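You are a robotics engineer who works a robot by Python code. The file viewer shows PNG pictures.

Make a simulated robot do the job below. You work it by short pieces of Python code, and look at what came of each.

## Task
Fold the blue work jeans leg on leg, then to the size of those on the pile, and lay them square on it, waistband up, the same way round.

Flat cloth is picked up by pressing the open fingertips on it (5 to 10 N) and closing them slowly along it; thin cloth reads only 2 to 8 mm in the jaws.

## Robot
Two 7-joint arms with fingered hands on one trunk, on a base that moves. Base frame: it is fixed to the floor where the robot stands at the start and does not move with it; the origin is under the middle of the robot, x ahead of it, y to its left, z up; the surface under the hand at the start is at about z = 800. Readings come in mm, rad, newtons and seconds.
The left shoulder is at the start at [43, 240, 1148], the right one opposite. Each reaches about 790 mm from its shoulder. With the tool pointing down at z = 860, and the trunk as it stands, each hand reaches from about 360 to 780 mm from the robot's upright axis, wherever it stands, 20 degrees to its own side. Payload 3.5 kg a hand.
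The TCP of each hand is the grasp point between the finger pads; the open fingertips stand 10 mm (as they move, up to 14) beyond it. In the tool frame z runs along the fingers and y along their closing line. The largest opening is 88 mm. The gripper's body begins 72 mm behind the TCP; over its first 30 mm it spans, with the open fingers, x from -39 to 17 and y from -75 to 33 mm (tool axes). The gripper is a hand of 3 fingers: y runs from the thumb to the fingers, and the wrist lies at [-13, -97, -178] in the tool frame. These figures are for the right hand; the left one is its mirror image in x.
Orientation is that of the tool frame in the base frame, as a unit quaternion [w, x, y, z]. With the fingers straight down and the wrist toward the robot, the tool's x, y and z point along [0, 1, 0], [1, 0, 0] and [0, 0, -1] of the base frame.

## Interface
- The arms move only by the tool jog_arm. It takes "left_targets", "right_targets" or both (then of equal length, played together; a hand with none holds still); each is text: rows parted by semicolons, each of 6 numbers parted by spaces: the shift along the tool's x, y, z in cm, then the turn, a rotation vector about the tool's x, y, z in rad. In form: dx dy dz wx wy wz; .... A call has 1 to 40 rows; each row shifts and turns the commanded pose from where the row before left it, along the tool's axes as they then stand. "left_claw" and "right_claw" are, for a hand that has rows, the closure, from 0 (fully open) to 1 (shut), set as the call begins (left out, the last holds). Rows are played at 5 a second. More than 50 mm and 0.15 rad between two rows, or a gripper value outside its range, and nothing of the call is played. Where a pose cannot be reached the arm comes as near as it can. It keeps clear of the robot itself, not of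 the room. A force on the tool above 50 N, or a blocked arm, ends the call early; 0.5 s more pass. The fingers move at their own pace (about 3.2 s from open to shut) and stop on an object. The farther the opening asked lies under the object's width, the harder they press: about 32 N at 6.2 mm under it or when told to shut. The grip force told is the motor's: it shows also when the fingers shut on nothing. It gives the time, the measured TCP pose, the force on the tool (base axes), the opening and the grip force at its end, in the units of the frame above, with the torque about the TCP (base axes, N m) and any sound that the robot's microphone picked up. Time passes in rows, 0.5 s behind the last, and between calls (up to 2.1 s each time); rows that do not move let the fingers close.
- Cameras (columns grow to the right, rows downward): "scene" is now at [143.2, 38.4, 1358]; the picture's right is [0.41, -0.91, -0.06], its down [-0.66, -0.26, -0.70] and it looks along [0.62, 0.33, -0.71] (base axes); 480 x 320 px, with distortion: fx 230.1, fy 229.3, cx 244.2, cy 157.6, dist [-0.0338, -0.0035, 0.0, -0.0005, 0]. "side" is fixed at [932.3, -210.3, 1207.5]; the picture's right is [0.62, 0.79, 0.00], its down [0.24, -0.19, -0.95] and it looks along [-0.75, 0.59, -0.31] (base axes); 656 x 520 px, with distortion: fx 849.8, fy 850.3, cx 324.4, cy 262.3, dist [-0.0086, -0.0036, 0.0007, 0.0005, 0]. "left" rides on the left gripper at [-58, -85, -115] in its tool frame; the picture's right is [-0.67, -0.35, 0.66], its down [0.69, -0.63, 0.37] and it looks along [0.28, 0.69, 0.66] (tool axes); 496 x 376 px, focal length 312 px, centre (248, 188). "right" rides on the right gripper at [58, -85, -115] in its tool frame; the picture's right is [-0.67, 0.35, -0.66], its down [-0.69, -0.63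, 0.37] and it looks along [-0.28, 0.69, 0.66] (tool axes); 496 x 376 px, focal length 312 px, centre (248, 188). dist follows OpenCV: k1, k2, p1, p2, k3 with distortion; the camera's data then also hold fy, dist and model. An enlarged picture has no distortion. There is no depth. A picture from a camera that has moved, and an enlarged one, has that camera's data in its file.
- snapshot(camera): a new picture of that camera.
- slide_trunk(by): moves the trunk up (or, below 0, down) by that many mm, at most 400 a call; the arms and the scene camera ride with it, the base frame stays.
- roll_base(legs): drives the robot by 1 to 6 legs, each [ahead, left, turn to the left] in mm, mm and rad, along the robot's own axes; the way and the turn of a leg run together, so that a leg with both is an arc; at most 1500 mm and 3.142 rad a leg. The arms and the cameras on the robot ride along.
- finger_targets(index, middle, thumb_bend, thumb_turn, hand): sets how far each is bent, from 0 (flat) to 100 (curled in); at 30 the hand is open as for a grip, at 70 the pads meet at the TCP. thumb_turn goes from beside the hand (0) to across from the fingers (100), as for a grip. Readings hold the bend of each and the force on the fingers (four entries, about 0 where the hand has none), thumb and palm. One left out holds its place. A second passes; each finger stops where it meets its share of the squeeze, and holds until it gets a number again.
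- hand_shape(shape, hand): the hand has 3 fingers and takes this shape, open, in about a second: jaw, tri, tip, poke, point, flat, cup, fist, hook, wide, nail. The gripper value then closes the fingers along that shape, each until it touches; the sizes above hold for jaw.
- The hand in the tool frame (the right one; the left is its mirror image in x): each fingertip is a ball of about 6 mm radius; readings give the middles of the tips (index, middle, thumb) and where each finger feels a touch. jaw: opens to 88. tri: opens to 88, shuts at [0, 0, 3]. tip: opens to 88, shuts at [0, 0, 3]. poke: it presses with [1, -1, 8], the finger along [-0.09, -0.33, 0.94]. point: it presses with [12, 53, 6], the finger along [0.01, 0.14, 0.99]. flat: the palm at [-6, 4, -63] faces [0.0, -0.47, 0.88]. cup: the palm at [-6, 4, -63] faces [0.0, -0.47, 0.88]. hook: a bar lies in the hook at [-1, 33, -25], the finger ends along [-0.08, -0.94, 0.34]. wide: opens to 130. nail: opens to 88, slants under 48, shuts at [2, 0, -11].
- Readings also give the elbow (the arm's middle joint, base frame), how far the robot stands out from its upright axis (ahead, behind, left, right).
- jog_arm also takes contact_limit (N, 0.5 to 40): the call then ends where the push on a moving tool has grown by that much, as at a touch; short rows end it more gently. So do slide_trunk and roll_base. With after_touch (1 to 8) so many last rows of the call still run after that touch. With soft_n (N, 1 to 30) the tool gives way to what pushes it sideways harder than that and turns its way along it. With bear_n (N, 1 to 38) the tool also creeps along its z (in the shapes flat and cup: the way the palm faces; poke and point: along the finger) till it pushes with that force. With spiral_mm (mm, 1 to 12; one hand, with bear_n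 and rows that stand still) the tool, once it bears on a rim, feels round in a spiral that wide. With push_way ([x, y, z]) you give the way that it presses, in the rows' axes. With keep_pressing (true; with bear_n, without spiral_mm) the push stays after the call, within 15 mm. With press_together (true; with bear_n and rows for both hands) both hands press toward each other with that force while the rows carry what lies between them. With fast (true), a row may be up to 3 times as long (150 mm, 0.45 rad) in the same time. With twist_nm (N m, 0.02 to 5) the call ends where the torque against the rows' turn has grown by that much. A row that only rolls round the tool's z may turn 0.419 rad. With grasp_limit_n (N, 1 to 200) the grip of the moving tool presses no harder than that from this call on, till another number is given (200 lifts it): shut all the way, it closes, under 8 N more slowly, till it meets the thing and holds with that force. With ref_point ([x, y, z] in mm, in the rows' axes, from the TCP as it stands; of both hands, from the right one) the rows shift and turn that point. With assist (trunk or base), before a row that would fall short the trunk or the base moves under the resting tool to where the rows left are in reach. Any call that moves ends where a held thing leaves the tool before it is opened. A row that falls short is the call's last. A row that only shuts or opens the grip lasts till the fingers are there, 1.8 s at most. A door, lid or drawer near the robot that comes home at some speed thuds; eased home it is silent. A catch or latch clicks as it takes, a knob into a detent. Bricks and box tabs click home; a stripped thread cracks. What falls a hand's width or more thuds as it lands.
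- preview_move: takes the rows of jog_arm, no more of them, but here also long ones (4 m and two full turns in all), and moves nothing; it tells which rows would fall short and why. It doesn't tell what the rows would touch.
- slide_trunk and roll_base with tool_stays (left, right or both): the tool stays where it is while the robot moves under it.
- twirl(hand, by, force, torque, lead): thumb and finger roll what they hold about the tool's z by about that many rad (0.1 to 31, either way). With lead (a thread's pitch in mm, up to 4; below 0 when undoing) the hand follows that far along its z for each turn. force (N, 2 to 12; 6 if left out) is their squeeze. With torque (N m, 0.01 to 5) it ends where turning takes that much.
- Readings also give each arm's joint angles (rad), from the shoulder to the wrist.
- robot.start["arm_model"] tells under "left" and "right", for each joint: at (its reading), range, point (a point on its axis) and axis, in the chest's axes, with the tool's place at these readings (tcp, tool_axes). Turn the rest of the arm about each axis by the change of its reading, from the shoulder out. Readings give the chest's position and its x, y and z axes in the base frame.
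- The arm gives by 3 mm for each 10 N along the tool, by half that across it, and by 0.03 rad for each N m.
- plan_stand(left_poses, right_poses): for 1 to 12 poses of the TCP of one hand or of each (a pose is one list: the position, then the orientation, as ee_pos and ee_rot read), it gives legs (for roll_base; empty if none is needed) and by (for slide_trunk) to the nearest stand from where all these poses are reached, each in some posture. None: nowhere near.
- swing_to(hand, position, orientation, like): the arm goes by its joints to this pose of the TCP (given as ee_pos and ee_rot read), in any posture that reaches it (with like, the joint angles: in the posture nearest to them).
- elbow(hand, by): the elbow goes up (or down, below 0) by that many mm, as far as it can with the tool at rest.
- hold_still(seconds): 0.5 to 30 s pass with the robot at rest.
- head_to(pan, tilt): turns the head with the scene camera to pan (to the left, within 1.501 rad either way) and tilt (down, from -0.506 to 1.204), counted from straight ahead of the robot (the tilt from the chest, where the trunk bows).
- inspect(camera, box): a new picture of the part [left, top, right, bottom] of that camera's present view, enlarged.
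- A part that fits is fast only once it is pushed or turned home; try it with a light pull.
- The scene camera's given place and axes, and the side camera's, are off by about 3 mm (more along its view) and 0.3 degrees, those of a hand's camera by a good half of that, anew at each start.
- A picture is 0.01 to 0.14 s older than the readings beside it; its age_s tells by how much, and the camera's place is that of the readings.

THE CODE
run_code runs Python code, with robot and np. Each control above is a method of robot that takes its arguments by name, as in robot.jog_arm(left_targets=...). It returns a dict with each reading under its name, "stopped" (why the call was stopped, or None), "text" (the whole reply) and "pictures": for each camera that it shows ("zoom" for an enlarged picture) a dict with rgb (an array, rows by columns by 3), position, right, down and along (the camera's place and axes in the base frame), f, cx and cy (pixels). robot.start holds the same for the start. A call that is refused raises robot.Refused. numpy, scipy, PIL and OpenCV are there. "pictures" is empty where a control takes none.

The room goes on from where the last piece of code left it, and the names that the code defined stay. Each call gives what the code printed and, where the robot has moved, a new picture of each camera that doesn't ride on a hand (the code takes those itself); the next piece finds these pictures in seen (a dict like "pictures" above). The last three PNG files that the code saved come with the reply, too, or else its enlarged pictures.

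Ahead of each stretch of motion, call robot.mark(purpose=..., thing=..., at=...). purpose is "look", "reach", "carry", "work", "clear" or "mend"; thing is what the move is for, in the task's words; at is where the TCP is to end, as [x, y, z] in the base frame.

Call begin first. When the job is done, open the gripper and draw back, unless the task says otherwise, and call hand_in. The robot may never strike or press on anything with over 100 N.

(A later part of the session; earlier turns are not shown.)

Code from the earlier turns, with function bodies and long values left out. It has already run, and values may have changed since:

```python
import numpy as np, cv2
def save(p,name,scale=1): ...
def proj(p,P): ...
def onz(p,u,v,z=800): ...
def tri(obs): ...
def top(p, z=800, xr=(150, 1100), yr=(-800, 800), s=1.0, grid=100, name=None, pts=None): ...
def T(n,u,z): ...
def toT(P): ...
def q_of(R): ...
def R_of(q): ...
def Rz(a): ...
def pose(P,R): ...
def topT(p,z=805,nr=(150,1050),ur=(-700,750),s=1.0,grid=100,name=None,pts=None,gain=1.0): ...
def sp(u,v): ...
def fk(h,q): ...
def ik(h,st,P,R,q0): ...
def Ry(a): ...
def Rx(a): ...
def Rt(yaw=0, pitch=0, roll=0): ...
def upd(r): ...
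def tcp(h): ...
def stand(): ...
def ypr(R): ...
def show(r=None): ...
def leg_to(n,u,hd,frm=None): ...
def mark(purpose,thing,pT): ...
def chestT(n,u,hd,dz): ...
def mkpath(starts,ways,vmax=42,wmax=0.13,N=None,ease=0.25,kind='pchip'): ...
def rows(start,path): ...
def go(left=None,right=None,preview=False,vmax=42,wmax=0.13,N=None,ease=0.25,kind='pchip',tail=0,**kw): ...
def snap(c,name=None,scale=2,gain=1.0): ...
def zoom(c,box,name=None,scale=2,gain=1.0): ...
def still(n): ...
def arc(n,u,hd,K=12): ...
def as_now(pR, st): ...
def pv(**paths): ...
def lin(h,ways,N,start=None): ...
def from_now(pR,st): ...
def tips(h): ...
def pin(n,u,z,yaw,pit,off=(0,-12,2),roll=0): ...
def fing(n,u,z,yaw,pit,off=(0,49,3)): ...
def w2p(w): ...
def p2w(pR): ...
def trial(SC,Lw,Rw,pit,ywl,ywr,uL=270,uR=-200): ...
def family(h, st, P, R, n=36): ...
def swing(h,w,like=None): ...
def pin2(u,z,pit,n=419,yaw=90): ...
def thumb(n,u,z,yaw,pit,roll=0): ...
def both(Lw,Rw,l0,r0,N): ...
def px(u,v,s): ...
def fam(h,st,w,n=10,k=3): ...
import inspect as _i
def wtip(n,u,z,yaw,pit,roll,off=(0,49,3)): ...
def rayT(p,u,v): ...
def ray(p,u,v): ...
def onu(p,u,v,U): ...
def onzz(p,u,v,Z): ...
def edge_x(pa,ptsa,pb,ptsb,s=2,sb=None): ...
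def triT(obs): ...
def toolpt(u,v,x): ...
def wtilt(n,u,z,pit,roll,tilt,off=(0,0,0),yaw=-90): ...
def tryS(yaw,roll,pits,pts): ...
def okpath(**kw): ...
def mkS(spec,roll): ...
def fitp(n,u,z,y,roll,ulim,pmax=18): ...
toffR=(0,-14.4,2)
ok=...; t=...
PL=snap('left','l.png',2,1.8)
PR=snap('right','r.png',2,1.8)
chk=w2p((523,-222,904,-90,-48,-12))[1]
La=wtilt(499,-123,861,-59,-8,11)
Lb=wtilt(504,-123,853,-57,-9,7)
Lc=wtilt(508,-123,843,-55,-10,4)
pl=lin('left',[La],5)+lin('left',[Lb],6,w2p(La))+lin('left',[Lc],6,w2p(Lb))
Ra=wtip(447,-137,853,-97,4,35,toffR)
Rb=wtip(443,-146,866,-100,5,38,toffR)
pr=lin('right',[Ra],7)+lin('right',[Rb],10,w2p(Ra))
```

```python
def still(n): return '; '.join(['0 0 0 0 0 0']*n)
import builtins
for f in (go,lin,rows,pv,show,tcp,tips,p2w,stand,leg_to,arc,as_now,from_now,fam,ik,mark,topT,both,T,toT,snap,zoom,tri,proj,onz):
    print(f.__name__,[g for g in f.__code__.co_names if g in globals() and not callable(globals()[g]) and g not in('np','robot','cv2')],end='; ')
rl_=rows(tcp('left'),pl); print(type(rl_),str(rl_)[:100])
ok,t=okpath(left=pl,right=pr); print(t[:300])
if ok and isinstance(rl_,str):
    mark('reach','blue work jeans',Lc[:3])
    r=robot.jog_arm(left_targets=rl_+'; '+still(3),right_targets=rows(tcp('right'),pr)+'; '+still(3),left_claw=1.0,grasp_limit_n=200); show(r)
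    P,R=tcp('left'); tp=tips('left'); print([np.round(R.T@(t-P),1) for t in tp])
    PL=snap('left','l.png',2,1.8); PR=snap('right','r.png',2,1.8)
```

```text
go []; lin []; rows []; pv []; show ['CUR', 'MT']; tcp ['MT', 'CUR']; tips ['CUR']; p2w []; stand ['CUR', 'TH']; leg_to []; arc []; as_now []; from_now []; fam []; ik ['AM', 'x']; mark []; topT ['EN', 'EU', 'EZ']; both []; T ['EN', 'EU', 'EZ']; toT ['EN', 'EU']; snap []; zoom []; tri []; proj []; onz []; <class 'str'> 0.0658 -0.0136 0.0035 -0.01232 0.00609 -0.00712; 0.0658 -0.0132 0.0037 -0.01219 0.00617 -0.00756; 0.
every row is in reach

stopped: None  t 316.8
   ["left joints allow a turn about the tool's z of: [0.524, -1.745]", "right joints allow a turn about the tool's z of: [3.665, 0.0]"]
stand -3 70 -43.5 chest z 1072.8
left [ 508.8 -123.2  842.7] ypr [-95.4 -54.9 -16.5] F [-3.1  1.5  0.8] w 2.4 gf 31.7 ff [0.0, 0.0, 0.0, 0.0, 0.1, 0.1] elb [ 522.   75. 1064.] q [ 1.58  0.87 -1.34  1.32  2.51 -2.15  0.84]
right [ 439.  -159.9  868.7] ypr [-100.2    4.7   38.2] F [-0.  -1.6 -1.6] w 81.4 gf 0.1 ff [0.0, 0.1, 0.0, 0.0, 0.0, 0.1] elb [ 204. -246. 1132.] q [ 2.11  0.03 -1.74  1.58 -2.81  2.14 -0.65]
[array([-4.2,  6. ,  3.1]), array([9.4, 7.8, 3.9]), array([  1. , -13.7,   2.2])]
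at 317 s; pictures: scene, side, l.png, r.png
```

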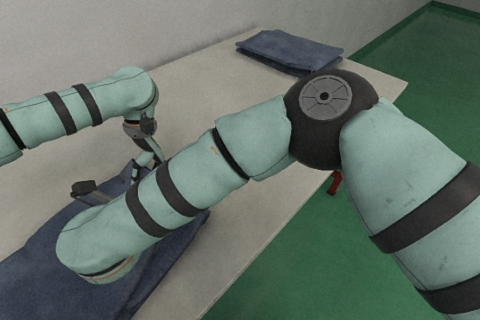

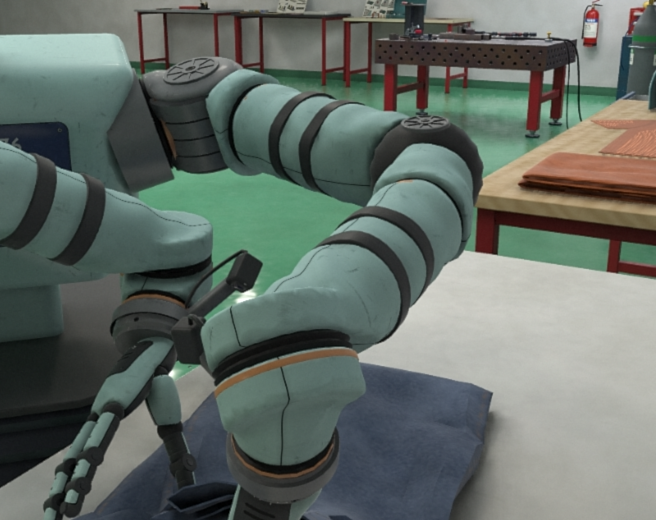

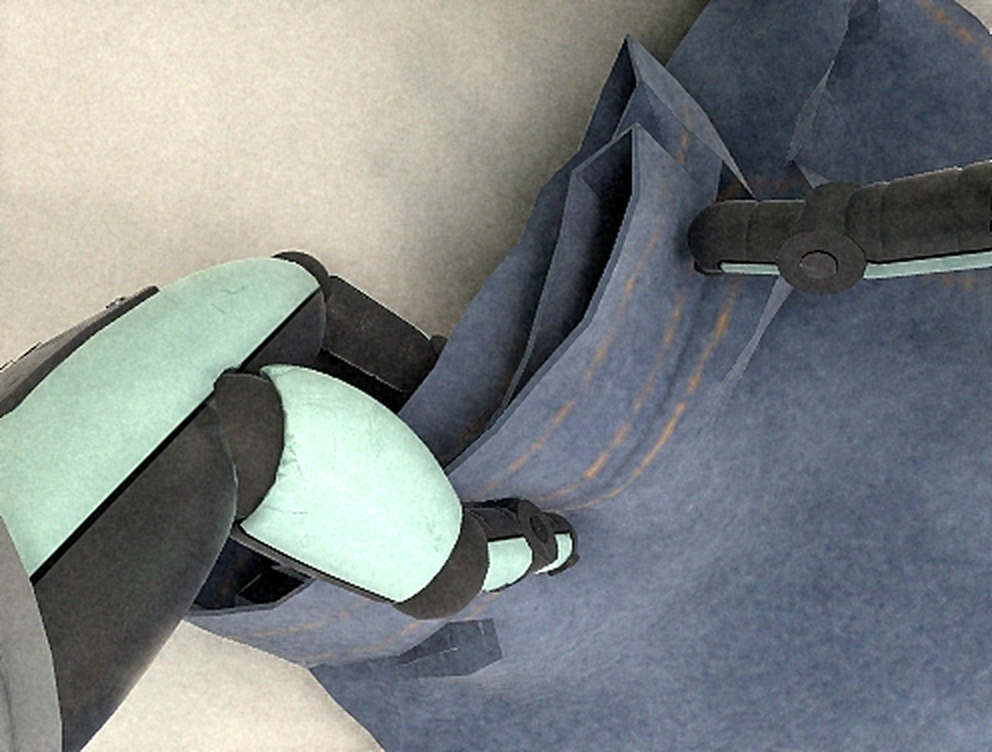

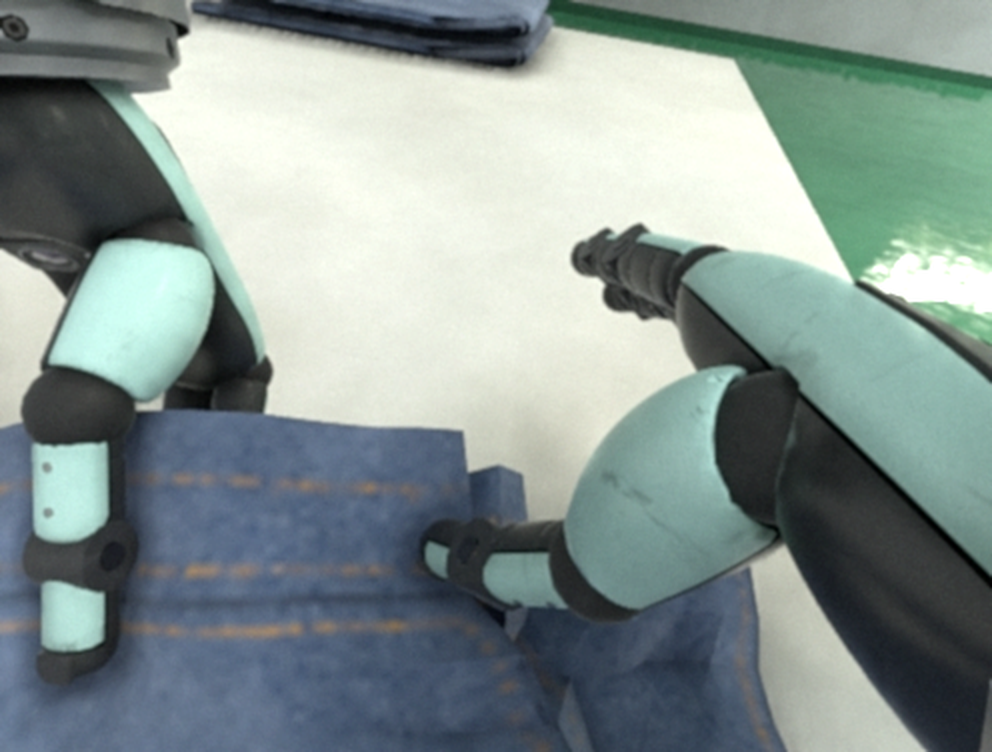

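```python
moR=(-9,50,3)
Lup=(508,-122,866,-92,-56,-13)
Rr=[wtip(437,-178,895,-100,2,38,toffR),(425,-235,905,-96,-18,36)]
for tilt in (-10,-5,0):
  for rr_ in (30,36):
    WtR=wtilt(426,-232,832,-52,rr_,tilt,moR)
    EnR=[wtilt(426,-195,818,-56,rr_,tilt,moR),wtilt(427,-165,818,-56,rr_,tilt,moR),wtilt(428,-140,824,-56,rr_,tilt,moR)]
    pl=lin('left',[Lup],10); pl=pl+[pl[-1]]*14
    ok,t=okpath(left=pl,right=lin('right',Rr+[WtR]+EnR,24)); print(tilt,rr_,ok,t[:220] if not ok else '')
    if ok:
        for w in [WtR]+EnR:
            P,R=w2p(w); print('   ',np.round(w),'idx',np.round(P+R@np.array([5,49,2])),'thumb',np.round(P+R@np.array([0,-63,-7])),'cam',np.round(P+R@np.array([58,-85,-115])),'wr',np.round(P+R@np.array([-13,-97,-178])))
print('top corner',triT([(PL,*px(637,125,2)),(PR,*px(462,432,2))]),'low corner',triT([(PL,*px(628,37,2)),(PR,*px(498,466,2))]))
```

```text
-10 30 True 
    [ 425. -207.  876.  -78.  -51.   46.] idx [ 436. -238.  840.] thumb [ 412. -173.  928.] cam [ 392. -256. 1019.] wr [ 297. -263. 1024.]
    [ 424. -173.  864.  -76.  -55.   48.] idx [ 437. -201.  825.] thumb [ 411. -143.  918.] cam [ 392. -232. 1003.] wr [ 297. -241. 1007.]
    [ 425. -143.  864.  -76.  -55.   48.] idx [ 438. -171.  825.] thumb [ 412. -113.  918.] cam [ 393. -202. 1003.] wr [ 298. -211. 1007.]
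    [ 426. -118.  870.  -76.  -55.   48.] idx [ 439. -146.  831.] thumb [413. -88. 924.] cam [ 394. -177. 1009.] wr [ 299. -186. 1013.]
-10 36 True 
    [ 424. -207.  876.  -78.  -51.   52.] idx [ 435. -239.  840.] thumb [ 411. -173.  928.] cam [ 378. -255. 1016.] wr [ 282. -255. 1014.]
    [ 423. -173.  864.  -76.  -55.   54.] idx [ 436. -202.  826.] thumb [ 410. -143.  918.] cam [ 378. -231. 1000.] wr [ 283. -232.  998.]
    [ 424. -143.  864.  -76.  -55.   54.] idx [ 437. -172.  826.] thumb [ 411. -113.  918.] cam [ 379. -201. 1000.] wr [ 284. -202.  998.]
    [ 425. -118.  870.  -76.  -55.   54.] idx [ 438. -147.  832.] thumb [412. -88. 924.] cam [ 380. -176. 1006.] wr [ 285. -177. 1004.]
-5 30 True 
    [ 428. -207.  876.  -84.  -52.   38.] idx [ 437. -238.  839.] thumb [ 420. -173.  929.] cam [ 408. -256. 1021.] wr [ 314. -263. 1034.]
    [ 428. -173.  864.  -83.  -56.   39.] idx [ 437. -201.  824.] thumb [ 420. -143.  919.] cam [ 409. -232. 1005.] wr [ 314. -241. 1017.]
    [ 429. -143.  864.  -83.  -56.   39.] idx [ 438. -171.  824.] thumb [ 421. -113.  919.] cam [ 410. -202. 1005.] wr [ 315. -211. 1017.]
    [ 430. -118.  870.  -83.  -56.   39.] idx [ 439. -146.  830.] thumb [422. -88. 925.] cam [ 411. -177. 1011.] wr [ 316. -186. 1023.]
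-5 36 True 
    [ 428. -207.  876.  -84.  -52.   44.] idx [ 436. -239.  839.] thumb [ 419. -173.  929.] cam [ 394. -255. 1019.] wr [ 299. -255. 1026.]
    [ 428. -173.  864.  -83.  -56.   45.] idx [ 436. -202.  825.] thumb [ 419. -143.  919.] cam [ 395. -231. 1003.] wr [ 299. -232. 1010.]
    [ 429. -143.  864.  -83.  -56.   45.] idx [ 437. -172.  825.] thumb [ 420. -113.  919.] cam [ 396. -201. 1003.] wr [ 300. -202. 1010.]
    [ 430. -118.  870.  -83.  -56.   45.] idx [ 438. -147.  831.] thumb [421. -88. 925.] cam [ 397. -176. 1009.] wr [ 301. -177. 1016.]
0 30 True 
    [ 432. -207.  876.  -90.  -52.   30.] idx [ 438. -238.  838.] thumb [ 429. -173.  929.] cam [ 425. -256. 1022.] wr [ 332. -263. 1043.]
    [ 432. -173.  863.  -90.  -56.   30.] idx [ 438. -201.  823.] thumb [ 429. -143.  919.] cam [ 425. -232. 1006.] wr [ 332. -241. 1026.]
    [ 433. -143.  863.  -90.  -56.   30.] idx [ 439. -171.  823.] thumb [ 430. -113.  919.] cam [ 426. -202. 1006.] wr [ 333. -211. 1026.]
    [ 434. -118.  869.  -90.  -56.   30.] idx [ 440. -146.  829.] thumb [431. -88. 925.] cam [ 427. -177. 1012.] wr [ 334. -186. 1032.]
0 36 True 
    [ 432. -207.  876.  -90.  -52.   36.] idx [ 437. -239.  838.] thumb [ 427. -173.  929.] cam [ 411. -255. 1021.] wr [ 316. -255. 1037.]
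    [ 432. -173.  864.  -90.  -56.   36.] idx [ 437. -202.  824.] thumb [ 427. -143.  919.] cam [ 411. -231. 1005.] wr [ 316. -232. 1020.]
    [ 433. -143.  864.  -90.  -56.   36.] idx [ 438. -172.  824.] thumb [ 428. -113.  919.] cam [ 412. -201. 1005.] wr [ 317. -202. 1020.]
    [ 434. -118.  870.  -90.  -56.   36.] idx [ 439. -147.  830.] thumb [429. -88. 925.] cam [ 413. -176. 1011.] wr [ 318. -177. 1026.]
top corner (array([ 446., -176.,  873.]), np.float64(6.2)) low corner (array([ 433., -189.,  851.]), np.float64(1.0))
at 317 s; pictures: scene, side
```

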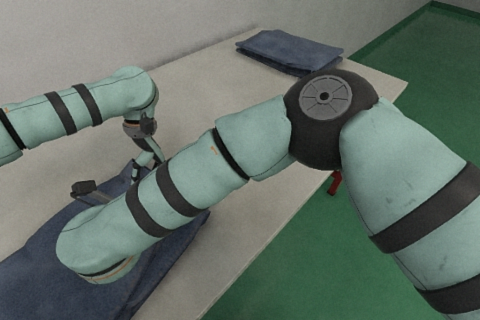

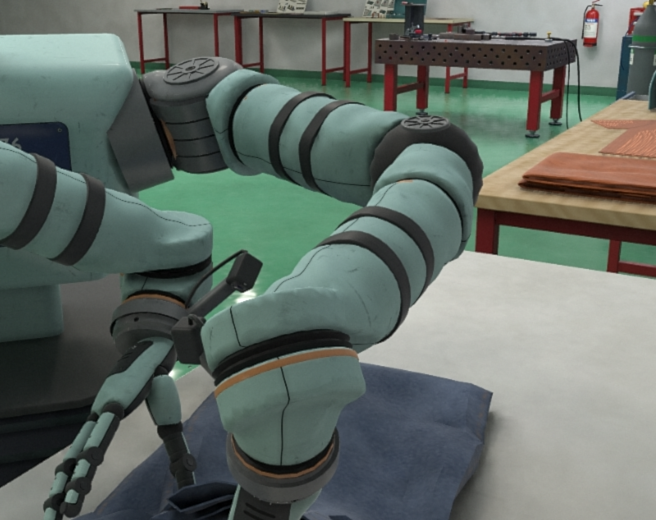

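```python
WtR=wtilt(432,-236,832,-52,34,-2,moR)
Rr=[wtip(438,-178,897,-100,2,38,toffR),(428,-238,910,-96,-18,36)]
pr=lin('right',Rr+[WtR],13); pl=lin('left',[Lup],9); pl=[tcp('left')]*2+pl+[pl[-1]]*2
ok,t=okpath(left=pl,right=pr); print(t[:200])
if ok:
    mark('reach','blue work jeans',(437,-120,865))
    r=robot.jog_arm(left_targets=rows(tcp('left'),pl),right_targets=rows(tcp('right'),pr),right_claw=0.0); show(r)
    r=robot.finger_targets(thumb_bend=3,hand='right'); show(r)
    P,R=tcp('right'); tp=tips('right'); print([np.round(R.T@(t-P),1) for t in tp]); print(np.round(tp))
    PL=snap('left','l.png',2,1.8); PR=snap('right','r.png',2,1.8)
```

```text
every row is in reach

stopped: None  t 319.9
   ["left joints allow a turn about the tool's z of: [0.349, -0.873]", "right joints allow a turn about the tool's z of: [6.109, -0.698]"]
stand -3 70 -43.5 chest z 1073.3
left [ 507.5 -122.   866.8] ypr [-92.2 -55.9 -13.3] F [-1.8  1.9 -2.8] w 0.9 gf 32.6 ff [0.0, 0.0, 0.1, 0.0, 0.1, 0.0] elb [ 522.   76. 1083.] q [ 1.64  0.9  -1.37  1.36  2.56 -2.19  0.9 ]
right [ 436.5 -211.8  876.2] ypr [-87.4 -51.9  37.3] F [-0.2 -0.9 -0.2] w 86.0 gf 0.1 ff [0.0, 0.0, 0.0, 0.0, 0.0, 0.1] elb [  82. -424. 1067.] q [ 1.66  0.66 -1.35  1.78 -2.19  1.17 -0.68]
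stopped: None  t 320.8
stand -3 70 -43.5 chest z 1073.3
left [ 507.5 -122.   866.7] ypr [-92.2 -55.9 -13.3] F [-1.9  1.9 -2.7] w 0.9 gf 31.7 ff [0.0, 0.0, 0.0, 0.0, 0.0, 0.1] elb [ 523.   75. 1083.] q [ 1.64  0.9  -1.37  1.36  2.56 -2.19  0.9 ]
right [ 436.3 -211.9  876.2] ypr [-87.3 -51.9  37.4] F [-0.2 -0.9 -0.1] w 99.3 gf 0.1 ff [0.0, 0.0, 0.1, 0.0, 0.0, 0.1] elb [  82. -424. 1067.] q [ 1.66  0.66 -1.35  1.78 -2.19  1.17 -0.68]
[array([ 5.4, 49.4,  2.1]), array([-9.4, 50.7,  3.3]), array([ -2.3, -63.4,  -6.1])]
[[ 443. -243.  838.]
 [ 432. -237.  831.]
 [ 429. -176.  928.]]
at 321 s; pictures: scene, side, l.png, r.png
```

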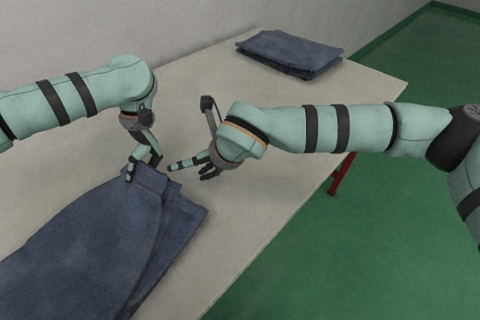

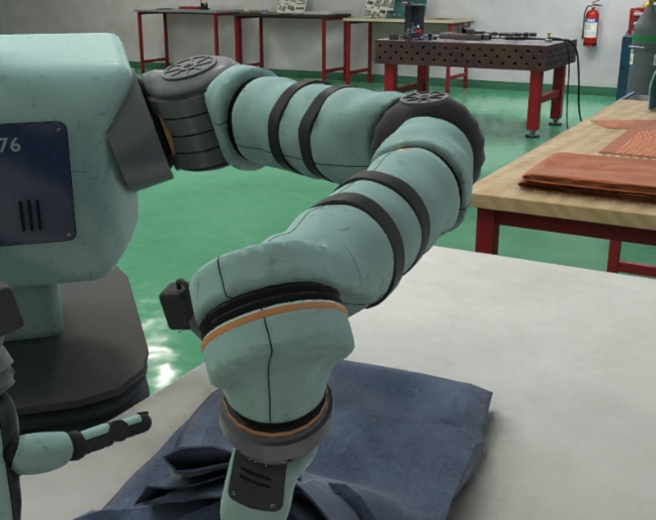

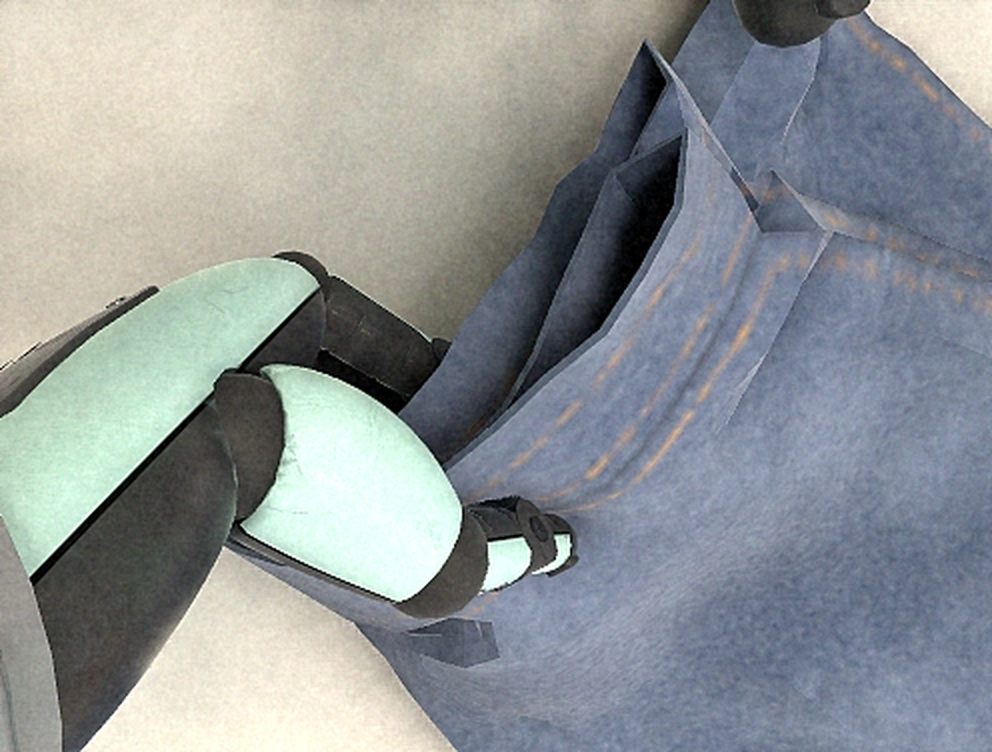

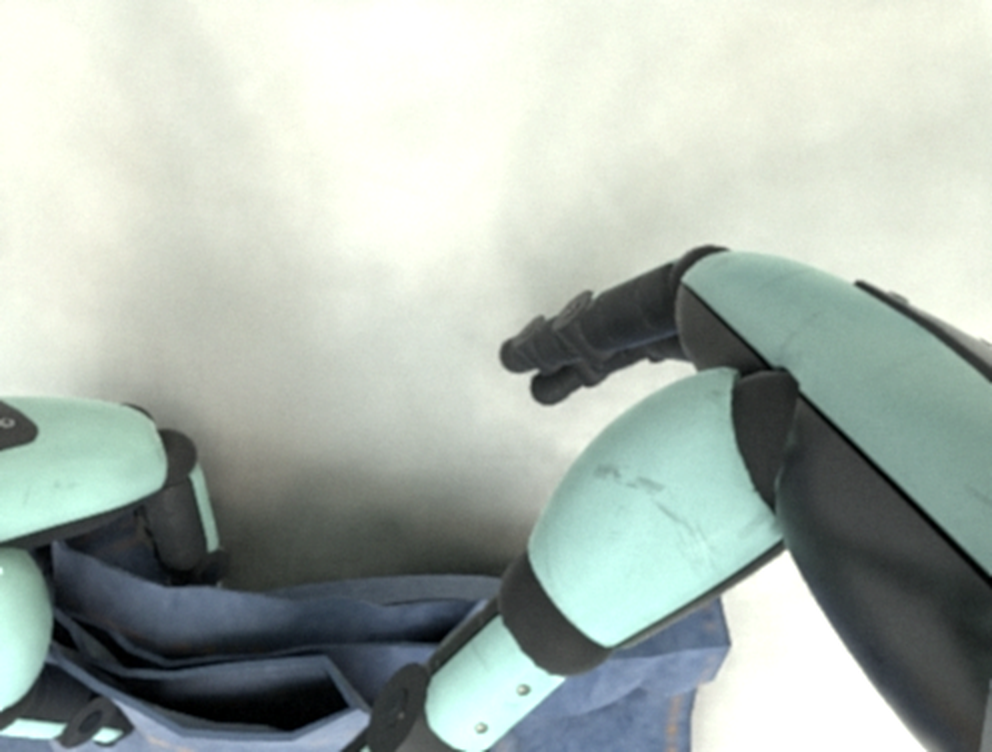

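```python
ZC=zoom('scene',[100,140,230,250],'zc.png',2,1.8)
ZR=zoom('right',[0,250,400,376],'zr.png',2,1.8)
print('top corner',triT([(PL,*px(685,133,2)),(PR,*px(368,713,2))]),triT([(PL,*px(615,172,2)),(PR,*px(325,657,2))]))
print('knee'); edge_x(PL,[(670,58),(690,30),(708,3)],PR,[(270,592),(350,578),(430,574),(500,577),(620,585),(720,598)])
for U in (-165,-175,-185): print(U,[np.round(onu(PR,*px(a,b,2),U)) for a,b in [(270,592),(350,578),(430,574),(500,577),(720,598)]])
```

```text
top corner (array([ 439., -168.,  897.]), np.float64(9.2)) (array([ 452., -171.,  893.]), np.float64(3.8))
knee
(670, 58) err 0.1 [ 412. -181.  829.] [539. 580.]
(690, 30) err 0.1 [ 403. -184.  826.] [569. 582.]
(708, 3) err 0.0 [ 395. -186.  824.] [598. 584.]
-165 [array([ 478., -165.,  872.]), array([ 465., -165.,  848.]), array([ 446., -165.,  824.]), array([ 425., -165.,  802.]), array([ 331., -165.,  722.])]
-175 [array([ 471., -175.,  888.]), array([ 460., -175.,  866.]), array([ 443., -175.,  844.]), array([ 424., -175.,  825.]), array([ 340., -175.,  753.])]
-185 [array([ 465., -185.,  903.]), array([ 455., -185.,  884.]), array([ 440., -185.,  865.]), array([ 423., -185.,  848.]), array([ 348., -185.,  784.])]
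at 321 s; pictures: zc.png, zr.png
```

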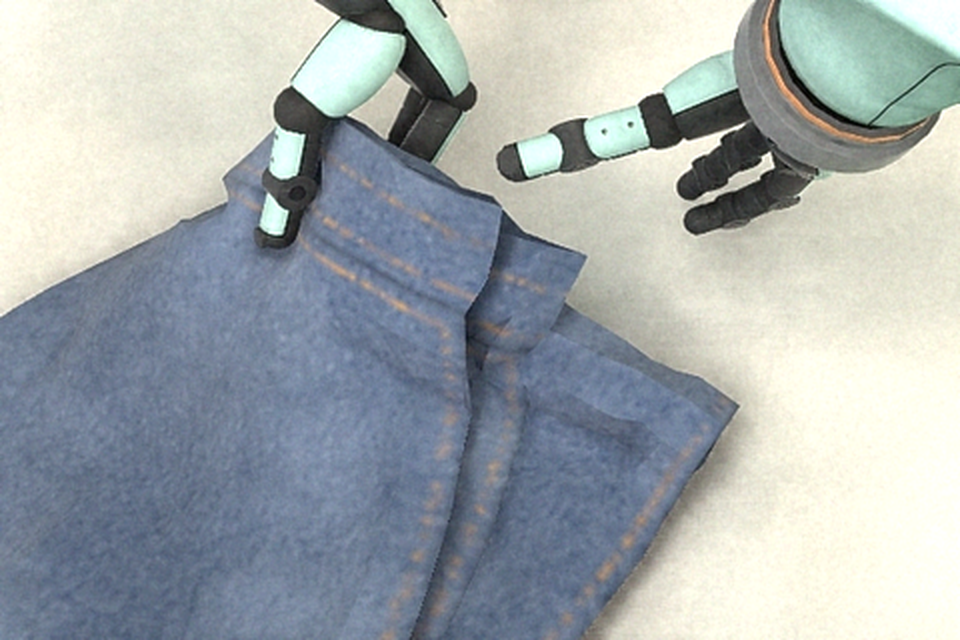

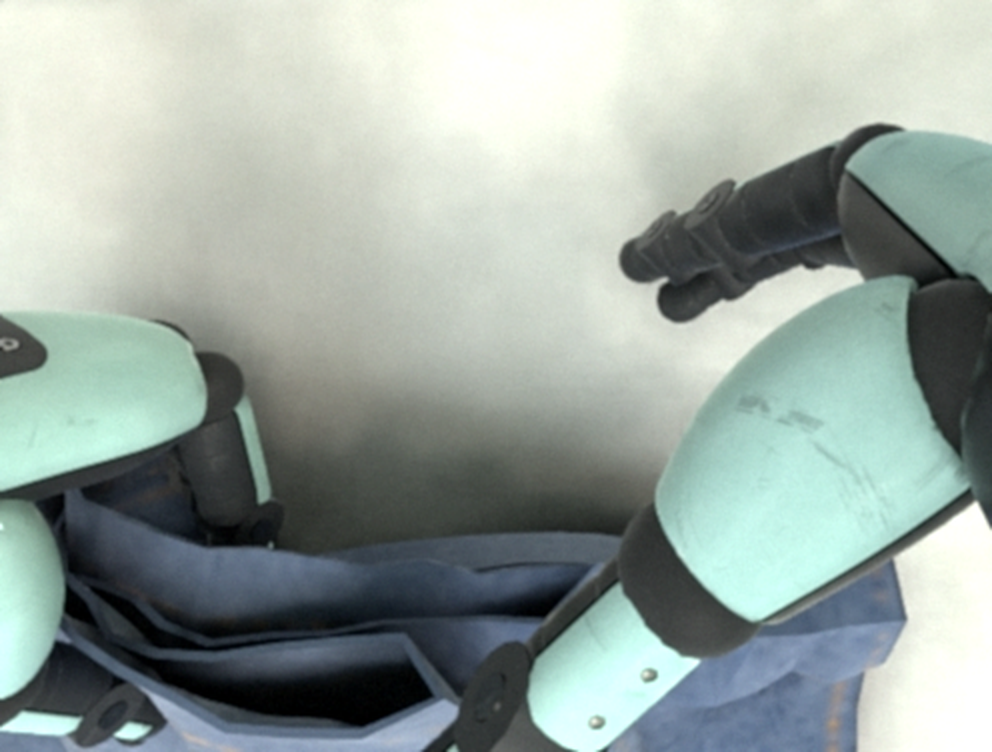

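```python
for a,b in [((685,133),(500,208)),((762,232),(470,305)),((830,233),(468,410)),((645,40),(586,255)),((775,172),(527,395))]:
    print(triT([(PL,*px(*a,2)),(ZC,*px(*b,2))]))
EnR=[wtilt(431,-200,816,-57,32,-8,moR),wtilt(432,-168,815,-57,32,-8,moR),wtilt(434,-147,820,-55,33,-6,moR)]
for w in EnR:
    P,R=w2p(w); print('   ',np.round(w),'idx',np.round(P+R@np.array([5,49,2])),'thumb',np.round(P+R@np.array([-2,-63,-6])))
ok,t=okpath(right=lin('right',EnR,10)); print(t[:200])
if ok:
    r=go(right=EnR,vmax=14)
    print(np.round(tips('right')))
    PL=snap('left','l.png',2,1.8); PR=snap('right','r.png',2,1.8); ZC=zoom('scene',[100,140,230,250],'zc.png',2,1.8)
```

```text
(array([ 441., -168.,  894.]), np.float64(2.3))
(array([ 431., -141.,  871.]), np.float64(1.9))
(array([ 411., -122.,  847.]), np.float64(1.7))
(array([ 426., -186.,  861.]), np.float64(1.8))
(array([ 409., -141.,  835.]), np.float64(0.4))
    [ 431. -179.  862.  -78.  -56.   46.] idx [ 441. -206.  823.] thumb [ 418. -148.  916.]
    [ 432. -147.  861.  -78.  -56.   46.] idx [ 442. -174.  822.] thumb [ 419. -116.  915.]
    [ 435. -124.  866.  -82.  -55.   43.] idx [ 445. -153.  827.] thumb [425. -92. 919.]
every row is in reach

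rows 8
stopped: None  t 322.9
   ["right joints allow a turn about the tool's z of: [6.283, -0.349]"]
stand -3 70 -43.5 chest z 1073.3
left [ 507.7 -121.8  866.7] ypr [-92.4 -55.9 -13.4] F [-1.6  2.1 -2.6] w 0.3 gf 32.3 ff [0.1, 0.1, 0.1, 0.0, 0.0, 0.1] elb [ 523.   75. 1083.] q [ 1.64  0.9  -1.37  1.36  2.56 -2.19  0.9 ]
right [ 434.7 -123.9  865.8] ypr [-81.6 -54.7  43.1] F [-1.1 -3.3 -1. ] w 99.5 gf 0.0 ff [0.1, 0.0, 0.1, 0.0, 0.1, 0.1] elb [ 115. -394. 1043.] q [ 1.64  0.49 -1.36  1.85 -2.4   1.18 -0.43]
[[ 444. -153.  827.]
 [ 433. -146.  819.]
 [ 424.  -89.  921.]]
at 323 s; pictures: scene, side, l.png, r.png, zc.png
```

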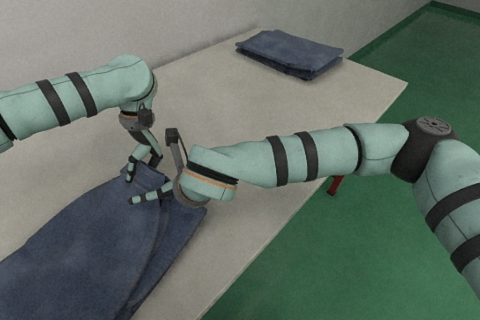

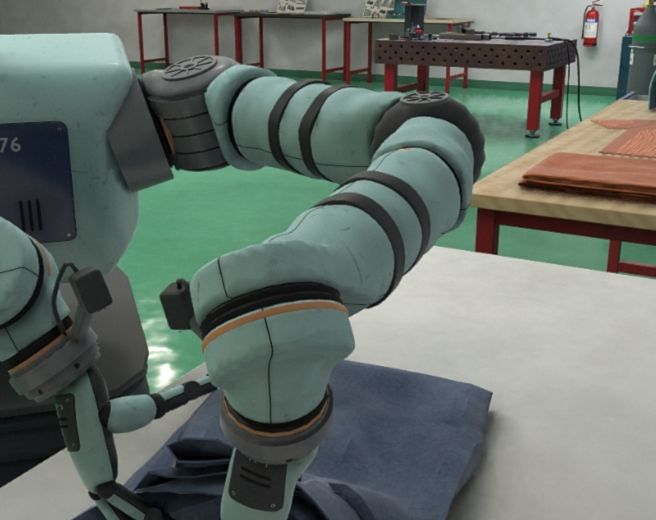

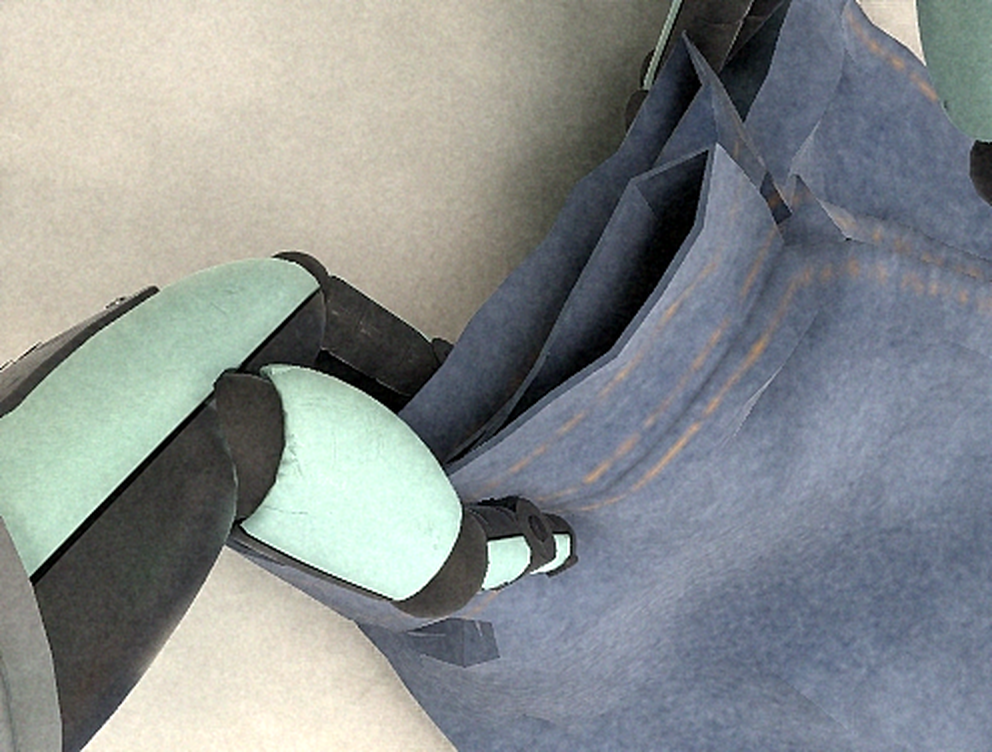

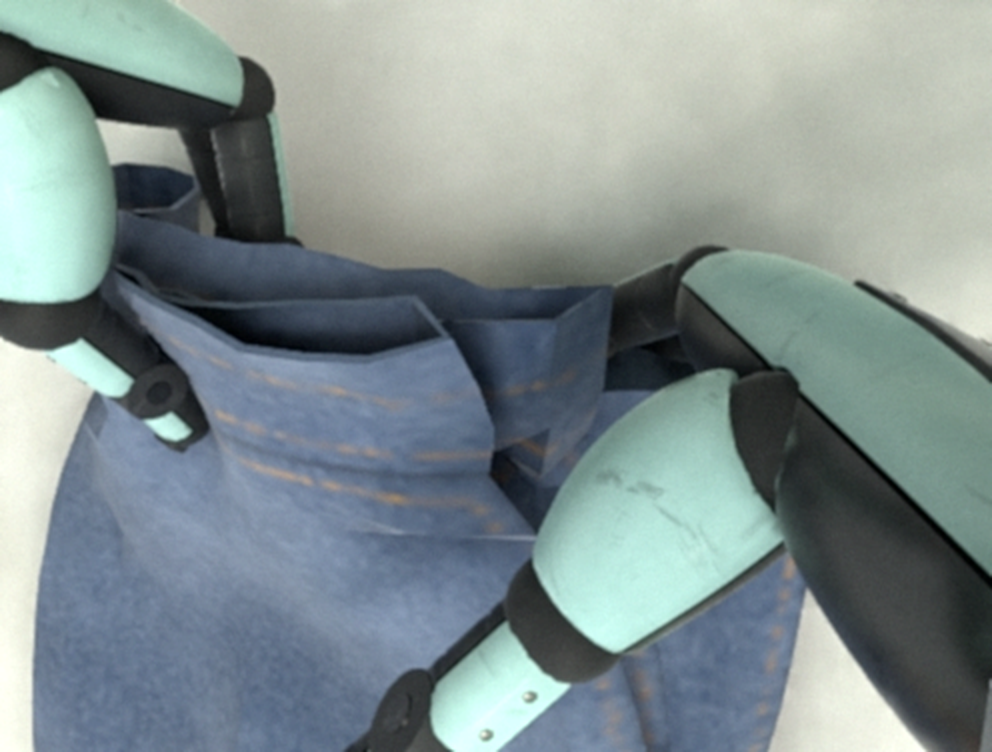

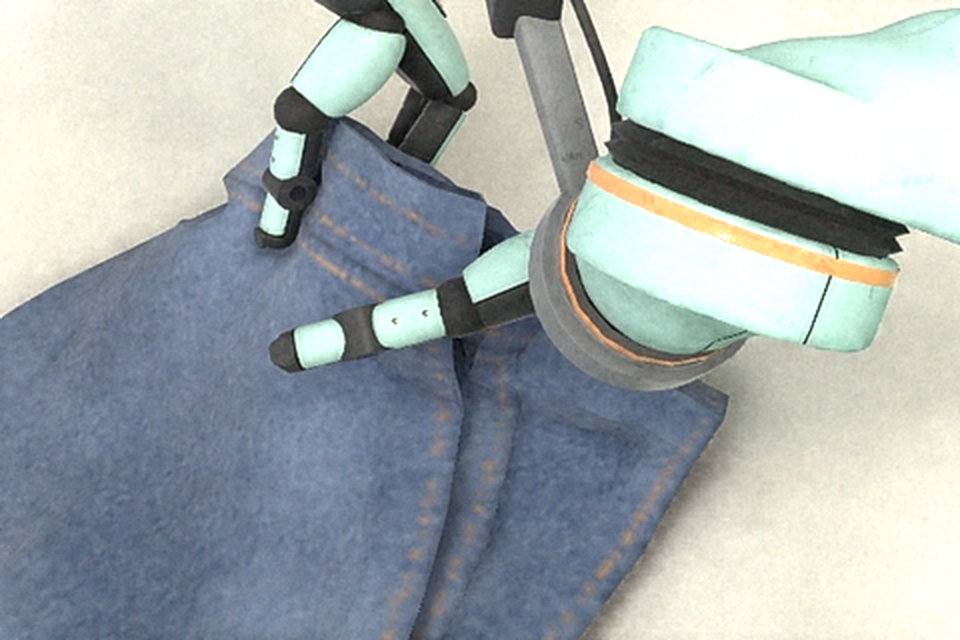

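```python
Rc=wtilt(436,-122,858,-55,34,-2)
pr=lin('right',[Rc],14)
ok,t=okpath(right=pr); print(t[:200])
if ok:
    r=robot.jog_arm(right_targets=rows(tcp('right'),pr)+'; '+still(5),right_claw=1.0,grasp_limit_n=200); show(r)
    P,R=tcp('right'); tp=tips('right'); print([np.round(R.T@(t-P),1) for t in tp])
    PL=snap('left','l.png',2,1.8); PR=snap('right','r.png',2,1.8); ZC=zoom('scene',[100,140,230,250],'zc.png',2,1.8)
```

```text
every row is in reach

stopped: None  t 327.5
   ["right joints allow a turn about the tool's z of: [4.014, -0.524]"]
stand -3 70 -43.5 chest z 1073.3
left [ 507.6 -121.8  866.3] ypr [-92.4 -55.9 -13.4] F [-1.5  2.6 -2.6] w 0.3 gf 31.5 ff [0.0, 0.1, 0.0, 0.0, 0.0, 0.1] elb [ 522.   76. 1083.] q [ 1.64  0.9  -1.37  1.36  2.56 -2.19  0.9 ]
right [ 436.5 -122.3  857.2] ypr [-87.  -54.9  37.3] F [-1.6 -2.9  0.4] w 2.6 gf 31.9 ff [0.0, 0.0, 0.0, 0.0, 0.1, 0.0] elb [ 122. -389. 1044.] q [ 1.65  0.47 -1.37  1.8  -2.35  1.21 -0.46]
[array([6. , 4.5, 3.1]), array([-7.8,  5.2,  3.9]), array([  1.1, -14.6,   3.2])]
at 328 s; pictures: scene, side, l.png, r.png, zc.png
```

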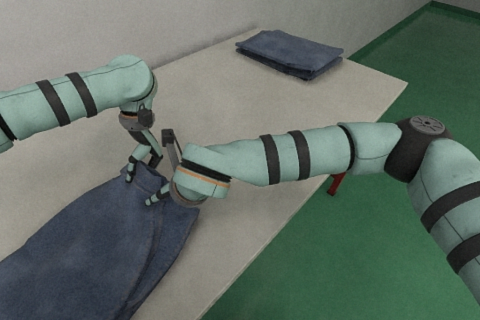

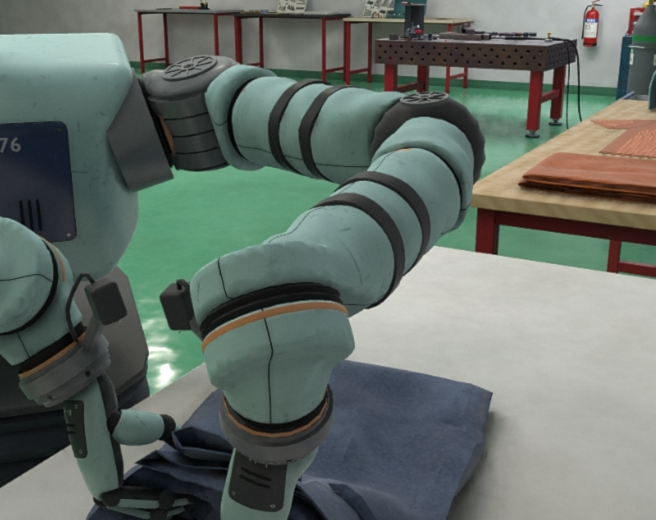

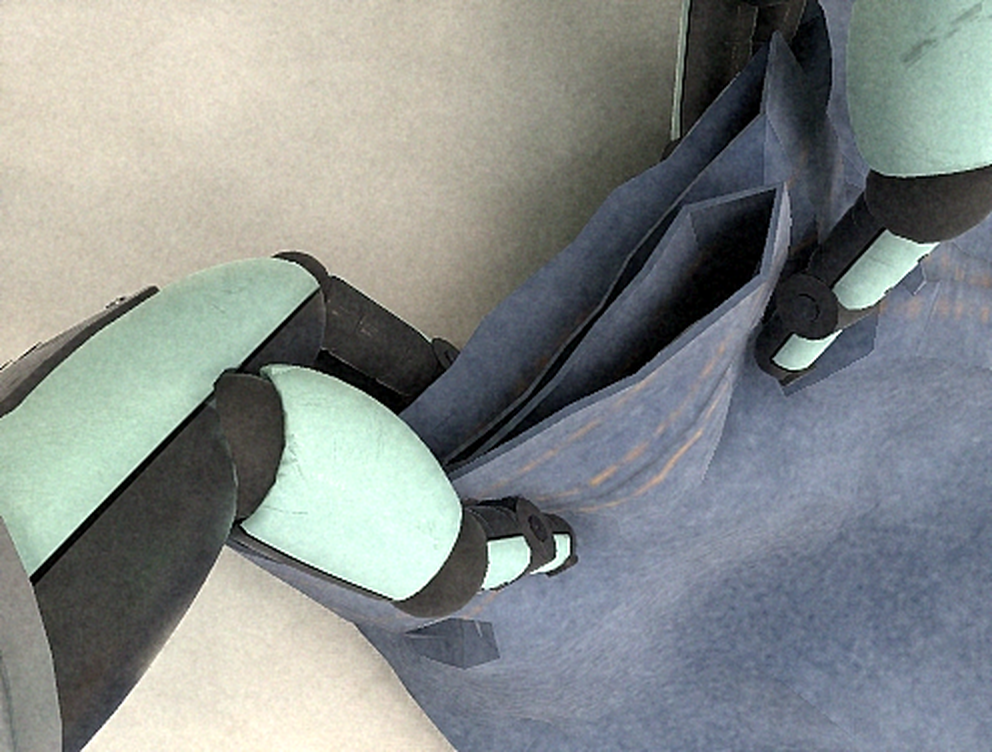

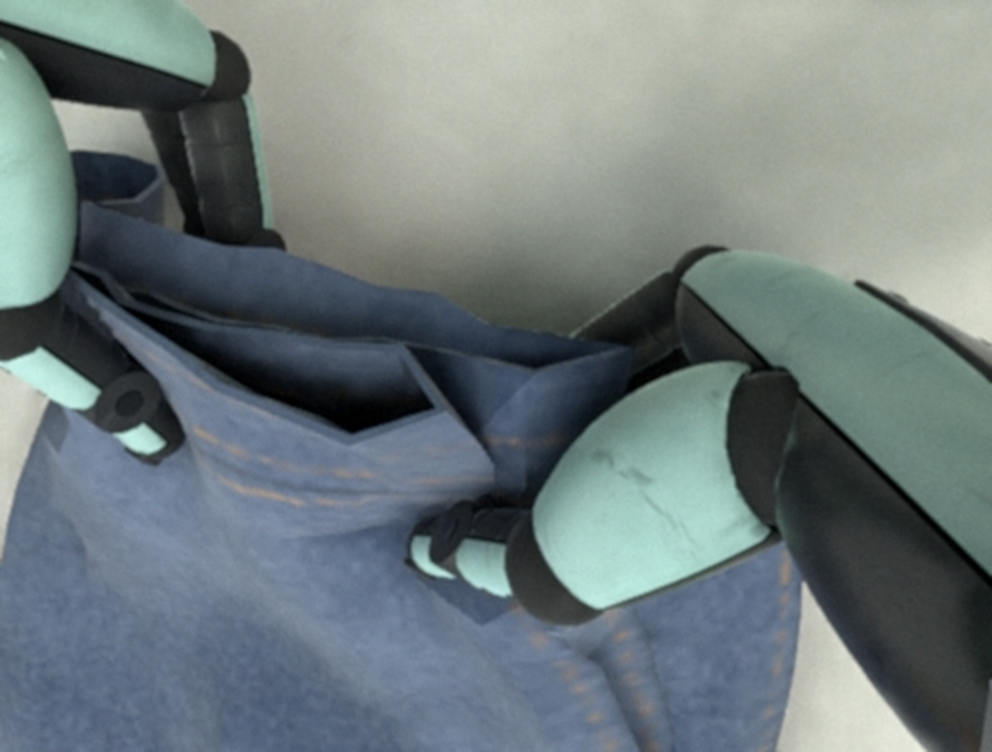

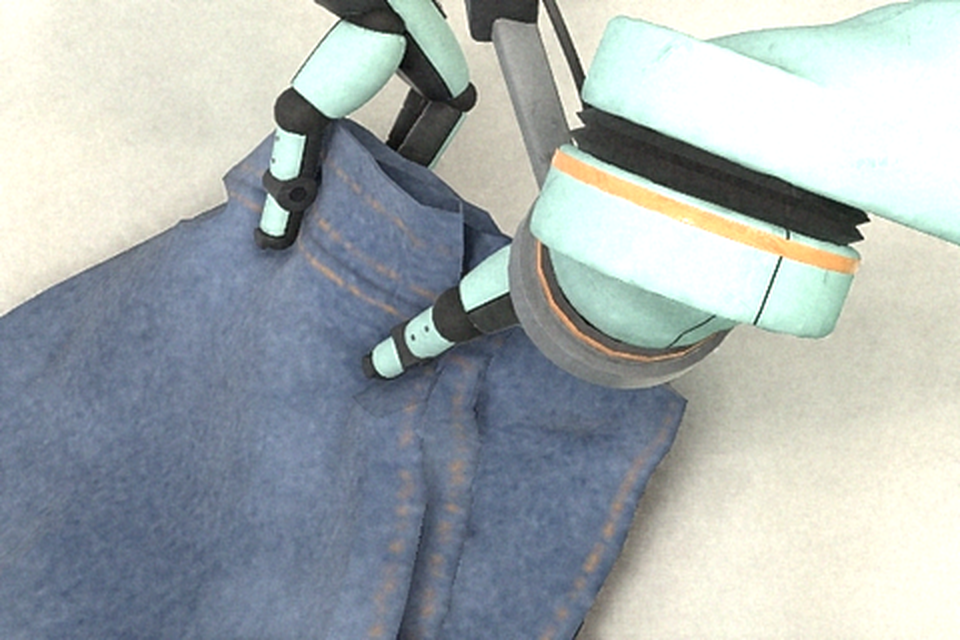

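```python
SC=snap('scene','sc.png',2,1.5)
topT(SC,z=822,nr=(200,750),ur=(-300,300),s=1.3,grid=50,name='t.png',gain=1.6)
ZP=zoom('scene',[220,15,360,95],'zp.png',2,1.7)
```

```text
at 328 s; pictures: sc.png, t.png, zp.png
```

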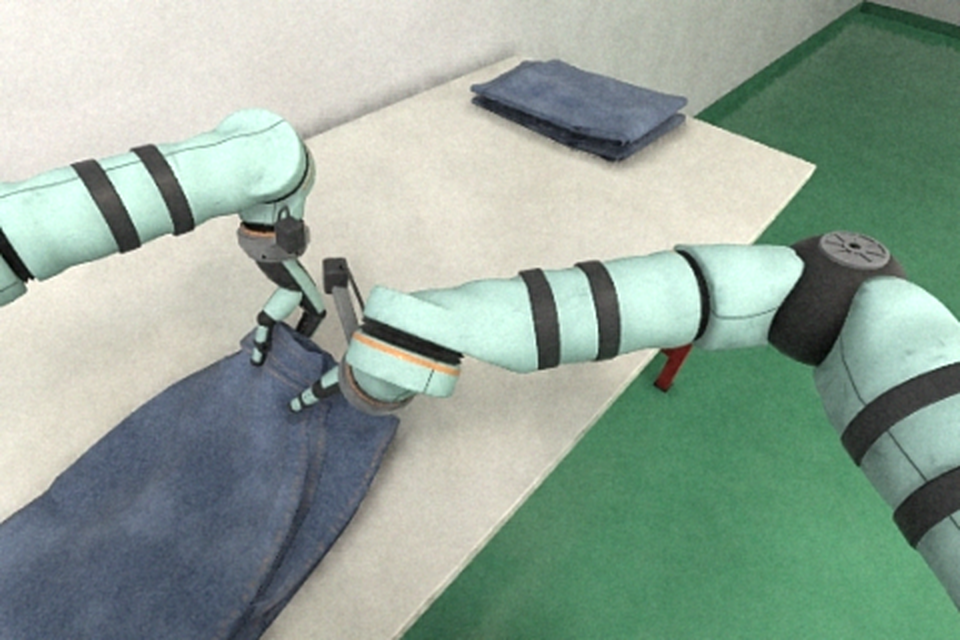

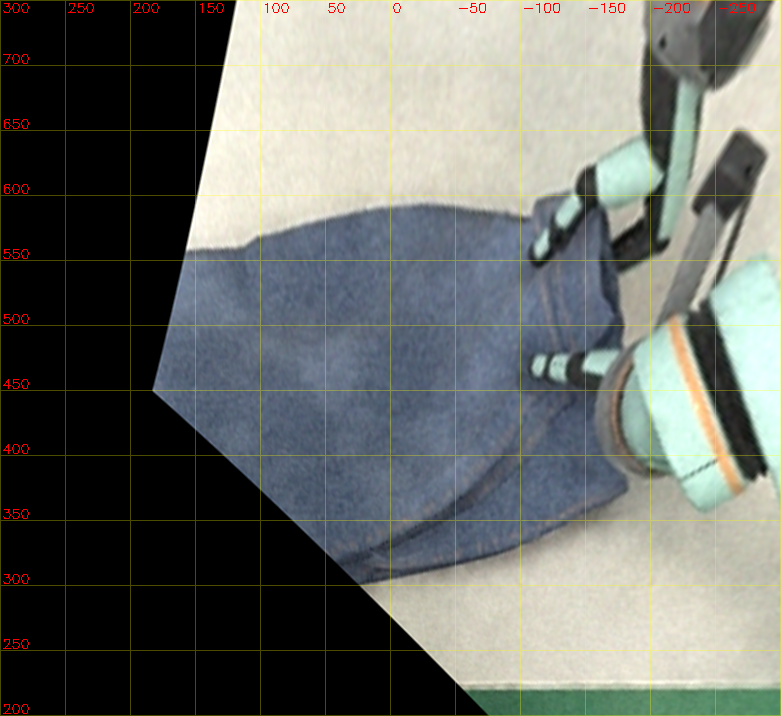

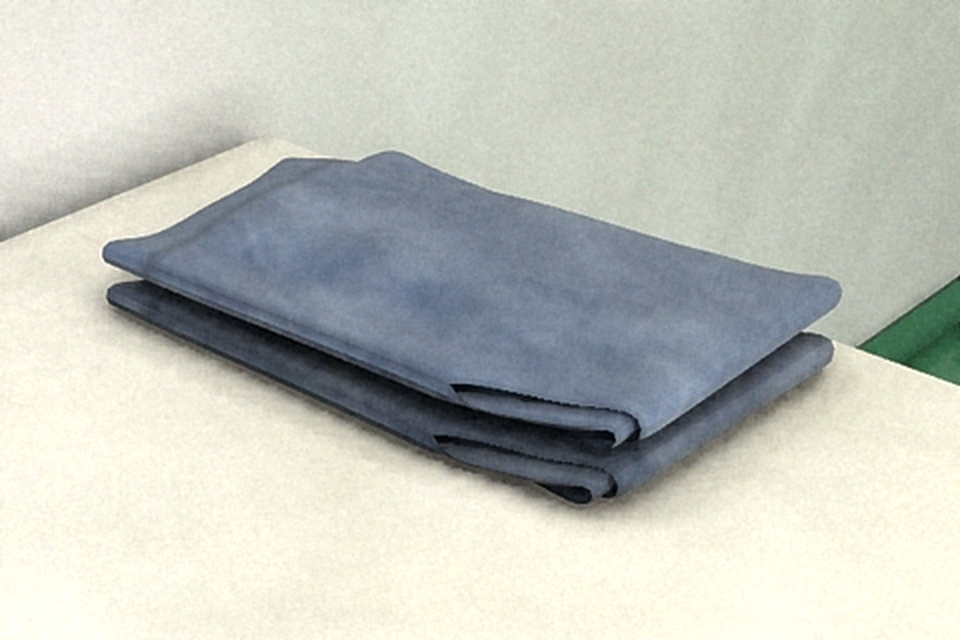

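```python
print('table corner',np.round(onzz(SC,*px(815,165,2),800)),'right edge',np.round(onzz(SC,*px(695,117,2),800)),'far corner',np.round(onzz(SC,*px(515,55,2),800)),'front',np.round(onzz(SC,*px(400,637,2),800)))
for nm,(a,b) in dict(nearL=(640,432),nearR=(838,285),farL=(105,250),farR1=(290,160),farR2=(390,152),crotch=(455,387)).items():
    print(nm,[np.round(onzz(ZP,*px(a,b,2),zz)[:2]) for zz in (845,855)])
print('low',np.round(onzz(ZP,*px(585,503,2),802)),np.round(onzz(ZP,*px(110,303,2),812)))
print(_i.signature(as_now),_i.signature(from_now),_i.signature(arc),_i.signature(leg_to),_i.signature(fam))
P1=(170,-1325,np.radians(35))
for st in (P1,(170,-1325,35)):
    try: print(st,np.round(p2w(as_now(w2p((490,-880,1200,0,-5,-13)),st))))
    except Exception as e: print(st,e)
```

```text
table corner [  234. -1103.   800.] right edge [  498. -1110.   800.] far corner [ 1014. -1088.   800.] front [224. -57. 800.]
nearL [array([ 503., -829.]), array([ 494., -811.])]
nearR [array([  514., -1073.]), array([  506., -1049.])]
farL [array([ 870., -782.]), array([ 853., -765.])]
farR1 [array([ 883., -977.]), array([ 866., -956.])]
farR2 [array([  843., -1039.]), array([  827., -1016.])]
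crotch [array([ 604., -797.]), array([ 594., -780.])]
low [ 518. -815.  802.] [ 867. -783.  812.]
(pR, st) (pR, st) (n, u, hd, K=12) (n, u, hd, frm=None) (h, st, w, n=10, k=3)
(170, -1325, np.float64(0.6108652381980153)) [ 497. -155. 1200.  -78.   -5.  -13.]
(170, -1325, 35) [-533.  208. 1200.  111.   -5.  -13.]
at 328 s; pictures: none, as the robot has not moved
```

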